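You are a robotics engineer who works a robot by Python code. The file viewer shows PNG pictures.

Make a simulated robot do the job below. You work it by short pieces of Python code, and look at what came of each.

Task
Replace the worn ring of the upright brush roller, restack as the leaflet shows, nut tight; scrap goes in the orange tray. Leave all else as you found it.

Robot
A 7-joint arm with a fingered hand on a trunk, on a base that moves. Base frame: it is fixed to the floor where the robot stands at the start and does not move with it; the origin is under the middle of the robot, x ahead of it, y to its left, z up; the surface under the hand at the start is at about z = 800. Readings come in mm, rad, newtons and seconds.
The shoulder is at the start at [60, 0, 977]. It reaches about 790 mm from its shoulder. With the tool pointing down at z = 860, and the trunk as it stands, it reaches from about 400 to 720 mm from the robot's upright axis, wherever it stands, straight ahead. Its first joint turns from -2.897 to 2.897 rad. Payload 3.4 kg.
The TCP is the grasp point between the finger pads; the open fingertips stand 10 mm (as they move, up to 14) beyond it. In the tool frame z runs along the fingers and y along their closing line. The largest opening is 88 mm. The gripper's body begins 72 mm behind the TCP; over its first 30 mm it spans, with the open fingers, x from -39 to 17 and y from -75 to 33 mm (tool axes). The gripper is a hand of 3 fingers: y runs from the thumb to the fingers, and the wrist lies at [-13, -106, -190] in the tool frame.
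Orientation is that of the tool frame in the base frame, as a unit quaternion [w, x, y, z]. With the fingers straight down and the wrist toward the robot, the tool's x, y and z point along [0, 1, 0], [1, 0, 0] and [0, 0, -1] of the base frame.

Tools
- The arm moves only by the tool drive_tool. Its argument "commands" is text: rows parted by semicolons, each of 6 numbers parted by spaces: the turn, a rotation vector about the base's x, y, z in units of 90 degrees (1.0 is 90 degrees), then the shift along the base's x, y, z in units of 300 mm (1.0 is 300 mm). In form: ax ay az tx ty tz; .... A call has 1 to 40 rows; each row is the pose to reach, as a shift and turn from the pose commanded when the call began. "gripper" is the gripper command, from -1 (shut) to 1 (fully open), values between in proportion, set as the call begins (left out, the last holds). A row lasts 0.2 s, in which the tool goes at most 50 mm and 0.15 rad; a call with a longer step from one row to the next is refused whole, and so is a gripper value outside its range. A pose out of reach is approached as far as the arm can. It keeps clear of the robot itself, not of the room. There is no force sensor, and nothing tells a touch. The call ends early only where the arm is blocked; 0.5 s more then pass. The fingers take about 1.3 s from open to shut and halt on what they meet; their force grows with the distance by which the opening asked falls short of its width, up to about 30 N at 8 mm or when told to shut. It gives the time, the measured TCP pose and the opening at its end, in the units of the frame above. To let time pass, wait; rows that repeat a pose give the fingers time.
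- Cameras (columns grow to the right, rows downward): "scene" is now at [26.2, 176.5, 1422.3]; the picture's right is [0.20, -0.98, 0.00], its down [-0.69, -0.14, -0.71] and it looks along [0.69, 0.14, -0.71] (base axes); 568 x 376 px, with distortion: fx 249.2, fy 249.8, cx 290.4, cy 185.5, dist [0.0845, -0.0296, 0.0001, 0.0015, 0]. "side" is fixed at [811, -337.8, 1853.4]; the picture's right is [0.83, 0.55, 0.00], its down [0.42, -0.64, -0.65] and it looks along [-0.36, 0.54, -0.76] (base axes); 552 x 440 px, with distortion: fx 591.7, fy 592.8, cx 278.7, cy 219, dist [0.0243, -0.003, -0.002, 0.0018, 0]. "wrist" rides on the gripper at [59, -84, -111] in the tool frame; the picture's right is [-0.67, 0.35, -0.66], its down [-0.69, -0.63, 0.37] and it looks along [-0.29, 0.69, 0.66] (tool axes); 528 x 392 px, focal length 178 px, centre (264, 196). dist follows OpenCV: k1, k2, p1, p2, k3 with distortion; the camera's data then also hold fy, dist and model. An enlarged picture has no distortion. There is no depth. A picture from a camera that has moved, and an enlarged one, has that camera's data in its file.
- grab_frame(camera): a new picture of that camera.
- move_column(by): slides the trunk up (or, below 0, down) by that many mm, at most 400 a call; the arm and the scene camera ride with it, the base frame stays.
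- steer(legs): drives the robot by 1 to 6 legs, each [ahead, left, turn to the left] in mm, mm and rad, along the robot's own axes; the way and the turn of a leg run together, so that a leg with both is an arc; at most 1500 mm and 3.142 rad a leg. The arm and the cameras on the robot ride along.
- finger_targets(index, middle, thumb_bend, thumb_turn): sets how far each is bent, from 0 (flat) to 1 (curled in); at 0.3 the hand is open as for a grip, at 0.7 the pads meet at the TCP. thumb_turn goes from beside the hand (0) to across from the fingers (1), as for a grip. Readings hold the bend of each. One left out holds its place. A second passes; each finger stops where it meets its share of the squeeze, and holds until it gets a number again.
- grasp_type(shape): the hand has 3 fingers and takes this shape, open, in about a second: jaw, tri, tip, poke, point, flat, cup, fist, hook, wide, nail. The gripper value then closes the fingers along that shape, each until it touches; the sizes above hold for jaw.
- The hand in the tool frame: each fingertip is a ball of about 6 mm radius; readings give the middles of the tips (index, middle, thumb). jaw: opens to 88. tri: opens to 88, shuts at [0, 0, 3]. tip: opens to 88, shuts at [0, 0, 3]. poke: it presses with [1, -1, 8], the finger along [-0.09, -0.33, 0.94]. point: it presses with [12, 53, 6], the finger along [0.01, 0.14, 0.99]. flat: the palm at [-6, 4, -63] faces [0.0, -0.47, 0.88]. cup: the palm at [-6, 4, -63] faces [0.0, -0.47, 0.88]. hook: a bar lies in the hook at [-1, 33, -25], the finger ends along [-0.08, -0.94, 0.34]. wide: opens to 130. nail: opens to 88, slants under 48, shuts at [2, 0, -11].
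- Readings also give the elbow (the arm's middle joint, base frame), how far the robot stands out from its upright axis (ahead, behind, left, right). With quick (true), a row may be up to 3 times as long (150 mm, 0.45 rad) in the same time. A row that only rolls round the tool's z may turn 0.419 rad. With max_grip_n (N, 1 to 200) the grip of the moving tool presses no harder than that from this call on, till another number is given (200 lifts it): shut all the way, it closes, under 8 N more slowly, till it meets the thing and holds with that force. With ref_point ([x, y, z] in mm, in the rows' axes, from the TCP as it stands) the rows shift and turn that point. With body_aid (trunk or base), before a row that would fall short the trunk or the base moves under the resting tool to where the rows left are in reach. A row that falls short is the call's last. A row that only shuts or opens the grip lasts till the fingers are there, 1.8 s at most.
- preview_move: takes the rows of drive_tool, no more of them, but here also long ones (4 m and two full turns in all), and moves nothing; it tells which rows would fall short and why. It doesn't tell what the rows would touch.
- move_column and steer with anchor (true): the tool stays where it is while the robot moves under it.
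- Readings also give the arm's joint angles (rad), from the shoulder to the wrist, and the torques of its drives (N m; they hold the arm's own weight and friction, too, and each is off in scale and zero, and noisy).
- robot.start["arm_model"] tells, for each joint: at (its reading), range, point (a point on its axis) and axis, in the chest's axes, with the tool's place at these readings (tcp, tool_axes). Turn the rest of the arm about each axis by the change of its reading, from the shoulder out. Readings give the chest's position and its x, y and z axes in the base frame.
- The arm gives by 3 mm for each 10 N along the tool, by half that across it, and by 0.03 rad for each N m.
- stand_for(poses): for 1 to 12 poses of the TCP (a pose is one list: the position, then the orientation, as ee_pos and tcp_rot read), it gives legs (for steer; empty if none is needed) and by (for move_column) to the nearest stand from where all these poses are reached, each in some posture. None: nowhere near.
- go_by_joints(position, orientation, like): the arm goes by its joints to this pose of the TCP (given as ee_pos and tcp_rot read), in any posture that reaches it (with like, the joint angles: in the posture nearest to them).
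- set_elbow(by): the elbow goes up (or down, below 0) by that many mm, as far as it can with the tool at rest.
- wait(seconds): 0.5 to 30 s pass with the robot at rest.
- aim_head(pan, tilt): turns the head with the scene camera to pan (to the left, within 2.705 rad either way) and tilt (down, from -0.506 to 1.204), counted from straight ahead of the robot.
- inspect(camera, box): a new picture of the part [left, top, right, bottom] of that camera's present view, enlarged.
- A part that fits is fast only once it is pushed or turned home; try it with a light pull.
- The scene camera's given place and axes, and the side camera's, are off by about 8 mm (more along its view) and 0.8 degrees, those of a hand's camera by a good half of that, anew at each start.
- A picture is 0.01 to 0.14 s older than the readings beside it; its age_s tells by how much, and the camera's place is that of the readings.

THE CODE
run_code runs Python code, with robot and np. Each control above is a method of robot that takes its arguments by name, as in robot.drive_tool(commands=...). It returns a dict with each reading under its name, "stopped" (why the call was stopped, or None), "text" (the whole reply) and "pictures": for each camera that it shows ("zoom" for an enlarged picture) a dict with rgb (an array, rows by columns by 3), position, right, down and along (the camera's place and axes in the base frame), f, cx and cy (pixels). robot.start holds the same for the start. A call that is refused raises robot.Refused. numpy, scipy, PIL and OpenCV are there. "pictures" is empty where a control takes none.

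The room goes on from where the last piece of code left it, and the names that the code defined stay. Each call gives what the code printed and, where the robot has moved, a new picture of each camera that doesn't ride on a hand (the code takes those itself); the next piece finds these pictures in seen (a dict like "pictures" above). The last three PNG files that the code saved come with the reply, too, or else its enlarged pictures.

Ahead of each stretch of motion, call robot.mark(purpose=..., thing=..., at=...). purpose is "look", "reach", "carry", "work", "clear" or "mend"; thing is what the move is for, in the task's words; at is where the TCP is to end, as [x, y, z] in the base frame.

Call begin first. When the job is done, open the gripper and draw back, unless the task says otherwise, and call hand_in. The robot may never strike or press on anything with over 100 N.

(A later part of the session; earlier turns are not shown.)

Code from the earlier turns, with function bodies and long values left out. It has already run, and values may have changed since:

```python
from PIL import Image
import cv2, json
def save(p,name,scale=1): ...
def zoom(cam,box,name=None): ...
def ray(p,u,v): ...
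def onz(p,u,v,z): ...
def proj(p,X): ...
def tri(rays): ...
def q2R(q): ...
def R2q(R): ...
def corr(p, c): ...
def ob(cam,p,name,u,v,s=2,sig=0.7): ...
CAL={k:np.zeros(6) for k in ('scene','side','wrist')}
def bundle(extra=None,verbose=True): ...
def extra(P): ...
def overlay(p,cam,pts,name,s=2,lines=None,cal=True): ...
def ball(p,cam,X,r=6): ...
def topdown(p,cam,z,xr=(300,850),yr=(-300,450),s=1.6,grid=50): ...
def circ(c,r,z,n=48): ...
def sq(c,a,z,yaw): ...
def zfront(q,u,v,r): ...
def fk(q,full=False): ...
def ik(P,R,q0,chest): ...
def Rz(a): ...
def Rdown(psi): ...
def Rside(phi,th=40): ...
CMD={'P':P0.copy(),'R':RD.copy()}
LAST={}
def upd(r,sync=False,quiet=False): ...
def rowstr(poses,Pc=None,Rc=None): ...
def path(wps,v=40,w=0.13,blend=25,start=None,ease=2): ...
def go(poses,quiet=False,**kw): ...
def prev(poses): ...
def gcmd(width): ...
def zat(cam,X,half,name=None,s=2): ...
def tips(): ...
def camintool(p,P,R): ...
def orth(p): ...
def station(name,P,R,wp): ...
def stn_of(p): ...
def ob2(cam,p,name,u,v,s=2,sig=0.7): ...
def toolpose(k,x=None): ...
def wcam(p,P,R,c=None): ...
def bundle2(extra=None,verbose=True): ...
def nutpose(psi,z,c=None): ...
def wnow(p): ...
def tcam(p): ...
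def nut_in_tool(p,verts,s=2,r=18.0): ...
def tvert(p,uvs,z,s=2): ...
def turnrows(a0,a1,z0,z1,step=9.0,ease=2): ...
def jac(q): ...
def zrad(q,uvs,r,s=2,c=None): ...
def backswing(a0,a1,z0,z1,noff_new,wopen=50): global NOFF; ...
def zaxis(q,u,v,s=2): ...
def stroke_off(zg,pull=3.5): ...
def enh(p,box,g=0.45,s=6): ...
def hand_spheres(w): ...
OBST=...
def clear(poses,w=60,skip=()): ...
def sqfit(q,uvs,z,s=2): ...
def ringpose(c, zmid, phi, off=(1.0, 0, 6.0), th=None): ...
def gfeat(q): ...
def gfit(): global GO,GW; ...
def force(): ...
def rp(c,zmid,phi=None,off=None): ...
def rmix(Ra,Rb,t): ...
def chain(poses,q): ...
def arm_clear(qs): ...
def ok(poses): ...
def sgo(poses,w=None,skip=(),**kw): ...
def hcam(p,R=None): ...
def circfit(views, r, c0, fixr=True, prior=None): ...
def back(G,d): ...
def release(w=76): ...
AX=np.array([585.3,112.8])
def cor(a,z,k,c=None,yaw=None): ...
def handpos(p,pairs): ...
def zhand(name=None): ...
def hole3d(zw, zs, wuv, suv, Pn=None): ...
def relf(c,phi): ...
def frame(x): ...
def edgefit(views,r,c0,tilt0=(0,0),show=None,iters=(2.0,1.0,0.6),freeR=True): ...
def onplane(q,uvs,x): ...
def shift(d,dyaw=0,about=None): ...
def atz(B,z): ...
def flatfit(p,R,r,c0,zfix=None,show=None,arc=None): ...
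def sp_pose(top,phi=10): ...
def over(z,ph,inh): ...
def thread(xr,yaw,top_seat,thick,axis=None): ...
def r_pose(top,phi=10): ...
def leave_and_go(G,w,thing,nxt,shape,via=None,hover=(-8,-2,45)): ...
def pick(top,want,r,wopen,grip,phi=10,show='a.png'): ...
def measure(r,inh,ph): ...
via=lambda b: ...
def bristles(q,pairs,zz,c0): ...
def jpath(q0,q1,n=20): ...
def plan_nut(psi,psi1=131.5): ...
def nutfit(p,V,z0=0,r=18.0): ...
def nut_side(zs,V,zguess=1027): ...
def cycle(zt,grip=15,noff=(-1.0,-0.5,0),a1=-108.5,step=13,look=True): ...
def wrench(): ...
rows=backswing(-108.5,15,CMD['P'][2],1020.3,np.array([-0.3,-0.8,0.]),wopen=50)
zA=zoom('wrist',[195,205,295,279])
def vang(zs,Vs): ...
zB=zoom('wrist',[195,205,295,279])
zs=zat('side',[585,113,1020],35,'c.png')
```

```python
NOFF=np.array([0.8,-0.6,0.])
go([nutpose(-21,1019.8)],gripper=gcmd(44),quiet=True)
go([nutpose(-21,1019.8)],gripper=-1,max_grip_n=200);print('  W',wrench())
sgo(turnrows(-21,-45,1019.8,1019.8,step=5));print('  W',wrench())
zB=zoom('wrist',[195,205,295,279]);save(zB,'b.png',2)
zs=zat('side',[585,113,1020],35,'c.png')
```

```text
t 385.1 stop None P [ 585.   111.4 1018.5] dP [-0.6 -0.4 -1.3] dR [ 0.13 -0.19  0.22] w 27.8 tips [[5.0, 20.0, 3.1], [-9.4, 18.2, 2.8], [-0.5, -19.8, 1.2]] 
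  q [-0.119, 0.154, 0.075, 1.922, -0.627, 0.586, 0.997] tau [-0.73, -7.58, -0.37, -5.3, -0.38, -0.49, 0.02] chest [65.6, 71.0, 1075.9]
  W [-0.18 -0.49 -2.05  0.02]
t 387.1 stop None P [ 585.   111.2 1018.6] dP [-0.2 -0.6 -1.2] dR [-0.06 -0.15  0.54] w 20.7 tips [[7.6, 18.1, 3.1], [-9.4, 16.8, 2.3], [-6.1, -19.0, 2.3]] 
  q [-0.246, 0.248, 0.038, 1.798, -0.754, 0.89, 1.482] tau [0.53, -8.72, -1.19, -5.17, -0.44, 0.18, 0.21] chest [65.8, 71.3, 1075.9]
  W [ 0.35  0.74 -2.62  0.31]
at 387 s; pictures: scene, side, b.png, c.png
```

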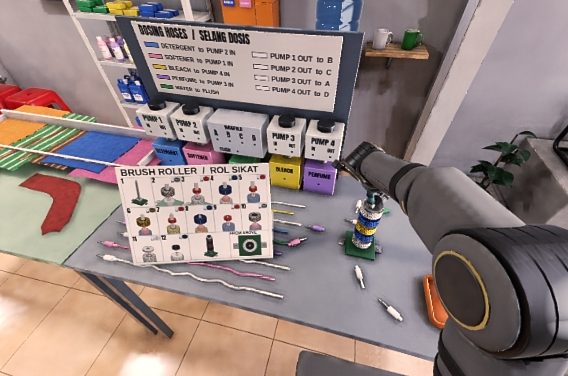

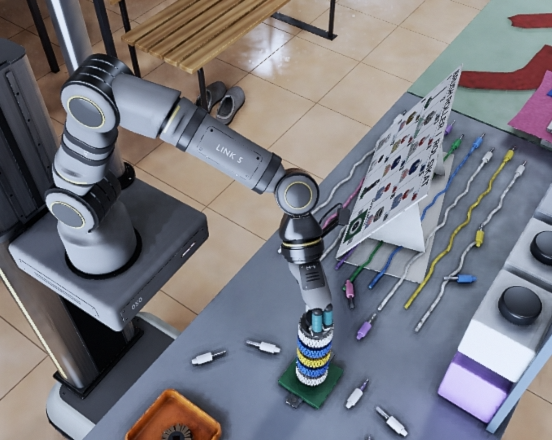

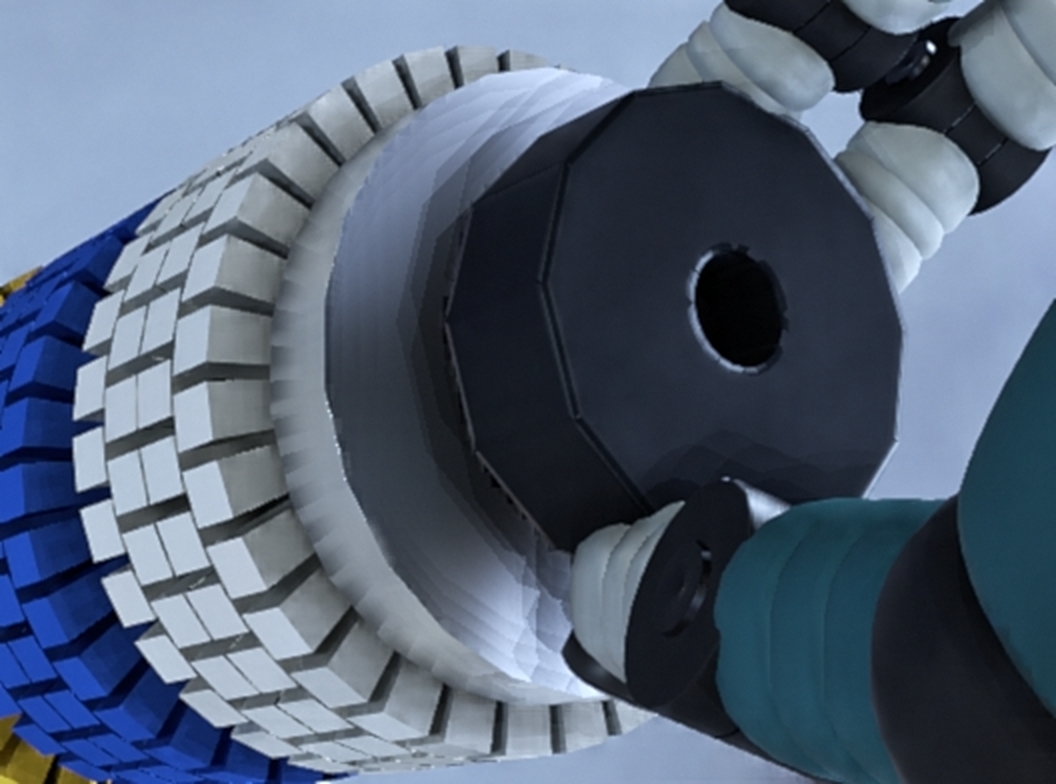

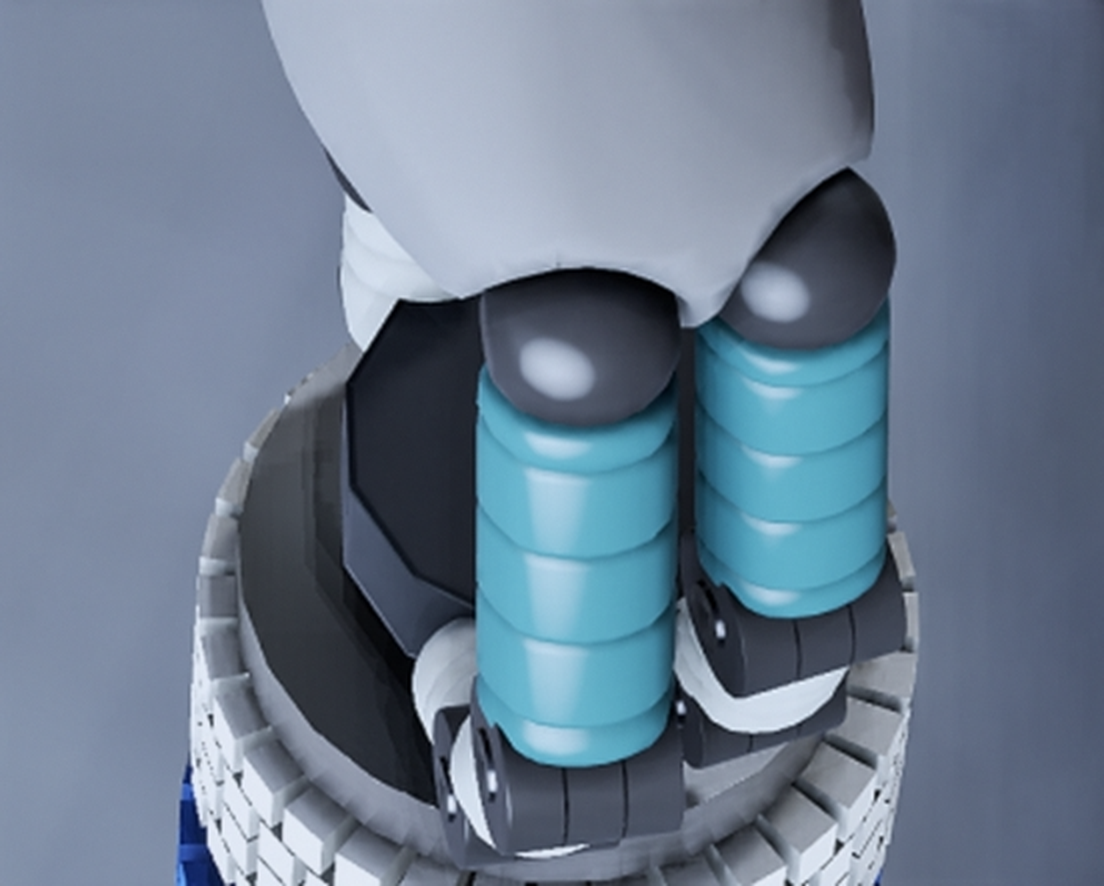

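```python
OBST['nut']=('cyl',585.3,112.8,18,1024)
E=(np.array([515,40,1095.]),Rdown(-45))
pp=path([(CMD['P']+[0,0,45],CMD['R'],22),E],v=35)
clear(pp[1:],76);assert ok(pp)
robot.mark(purpose='clear',thing='nut',at=list(E[0]))
release(60)
go(pp,gripper=1)
zs=zat('side',[585,113,925],95,'c.png')
p=robot.grab_frame(camera='scene')['pictures']['scene'];u,v=proj(corr(p,CAL['scene2']),[585.3,112.8,915])[0];print(u,v)
zc=zoom('scene',[int(u-60),int(v-40),int(u+60),int(v+40)]);save(zc,'b.png',2)
zw=robot.grab_frame(camera='wrist')['pictures']['wrist'];save(zw,'a.png',2)
```

```text
clear {'roller': (37.2, 0, 0), 'stud': (34.6, 0, 2), 'sp': (31.7, 0, 0), 'nut': (23.2, 0, 2)}
t 390.5 stop None P [ 514.6   39.9 1094. ] dP [-0.4 -0.1 -1. ] dR [-0.06 -0.15  0.03] w 80.7 tips [[5.0, 49.7, 1.7], [-9.2, 50.0, 3.3], [0.4, -49.5, 1.2]] 
  q [-0.147, -0.131, -0.028, 1.993, -0.628, 0.942, 1.192] tau [-0.19, -4.43, -0.42, -5.1, -0.3, -0.11, -0.07] chest [65.4, 71.0, 1075.9]
366.5917660988856 224.01447818556494
at 392 s; pictures: scene, side, c.png, b.png, a.png
```

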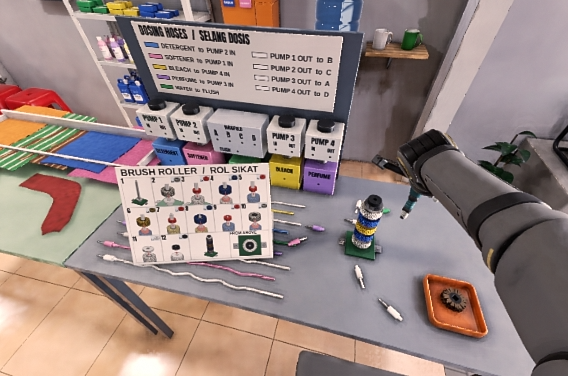

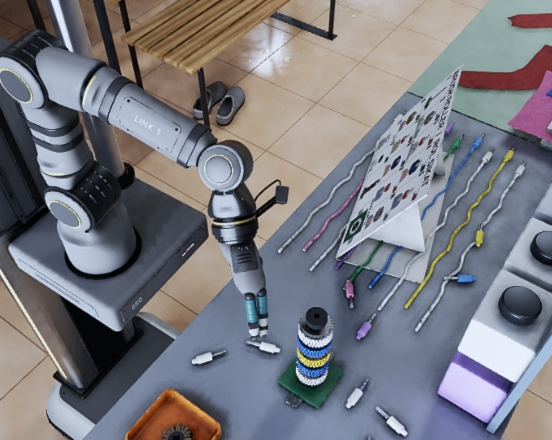

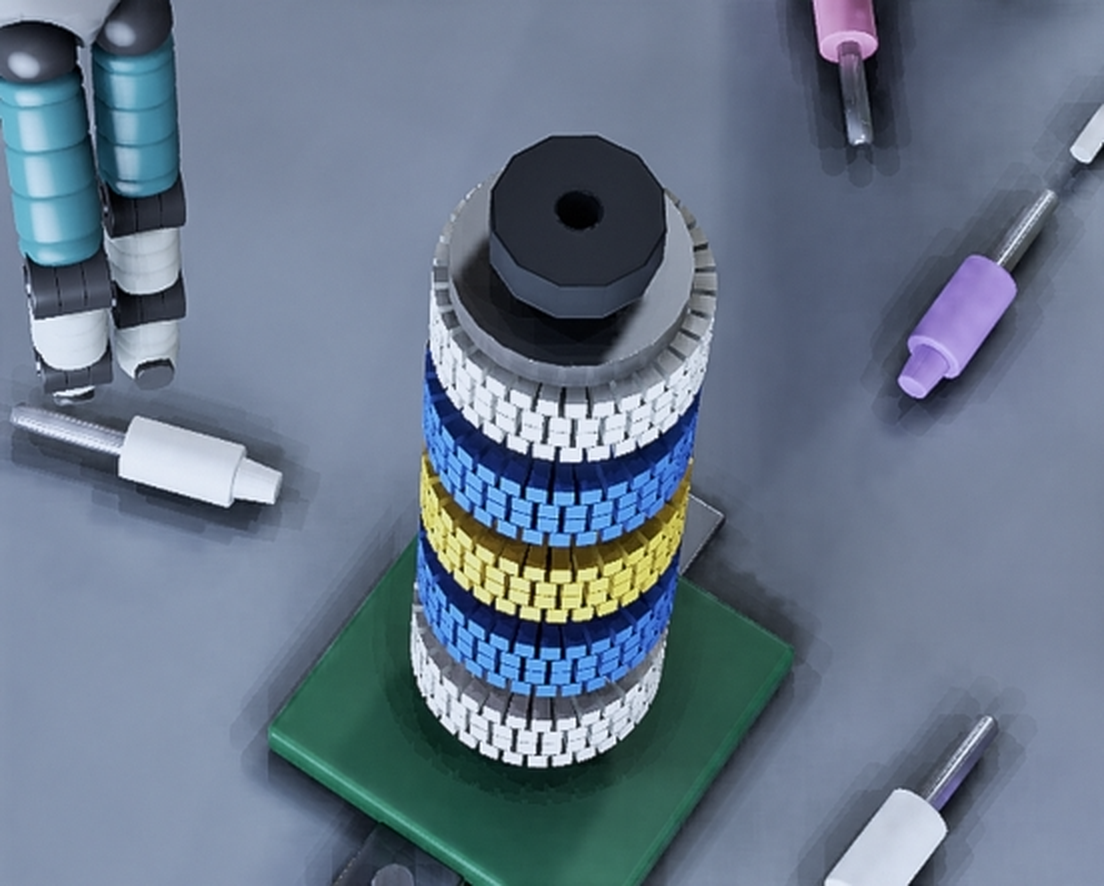

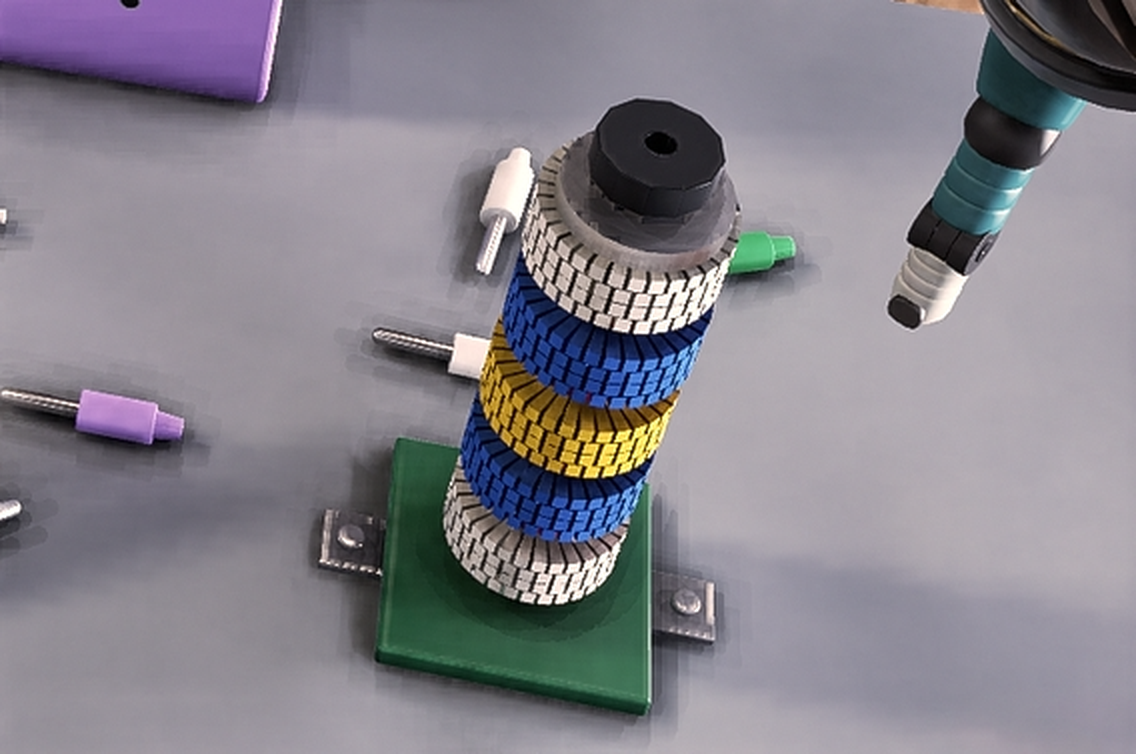

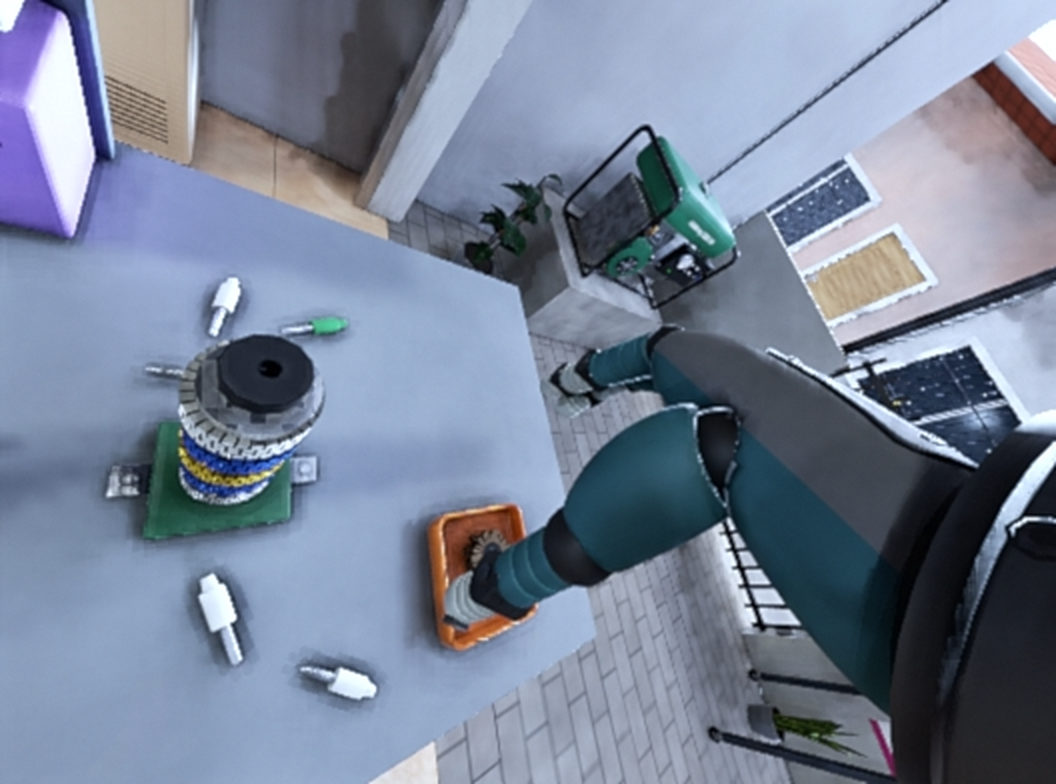

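```python
zl=zoom('scene',[115,158,280,268]);save(zl,'a.png',2)
zt=zoom('scene',[405,262,515,340]);save(zt,'b.png',1)
s0=np.asarray(robot.start['pictures']['side']['rgb']).astype(np.uint8);s1=np.asarray(robot.grab_frame(camera='side')['pictures']['side']['rgb']).astype(np.uint8)
Image.fromarray(cv2.resize(np.hstack([s0,s1]),None,fx=1.5,fy=1.5,interpolation=cv2.INTER_CUBIC)).save('c.png')
qs=corr(zs,CAL['side']);print(zaxis(qs,579,210))
```

```text
(np.float64(1023.65), 0.05)
at 395 s; pictures: a.png, b.png, c.png
```

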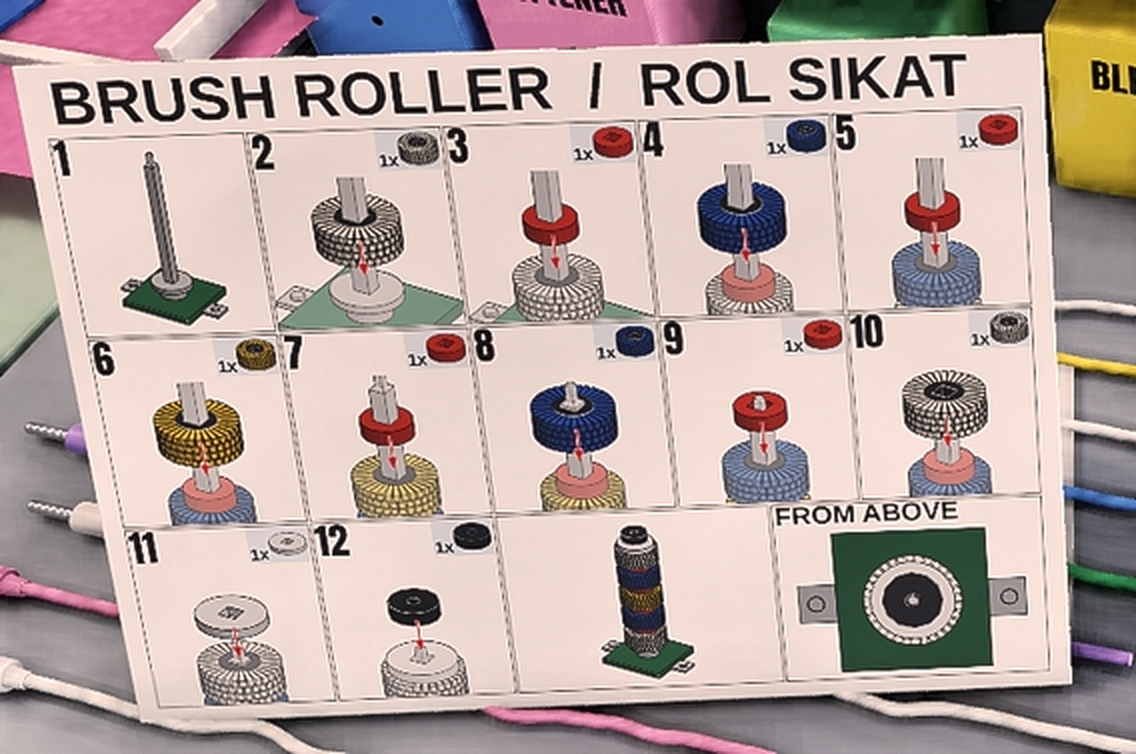

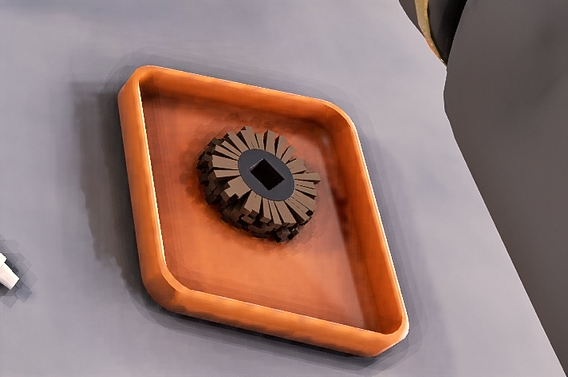

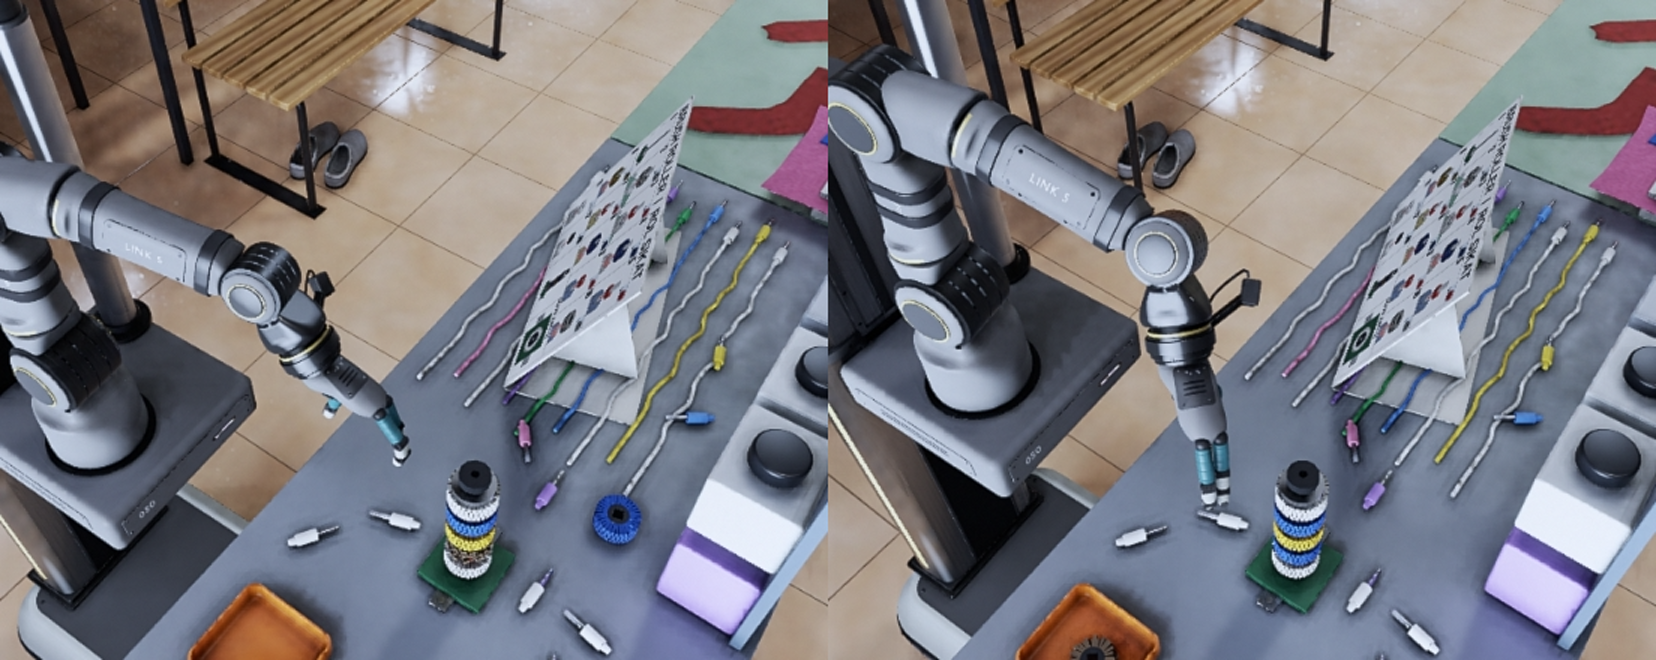

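Request:
hand_in()

```text
Handed in.
```

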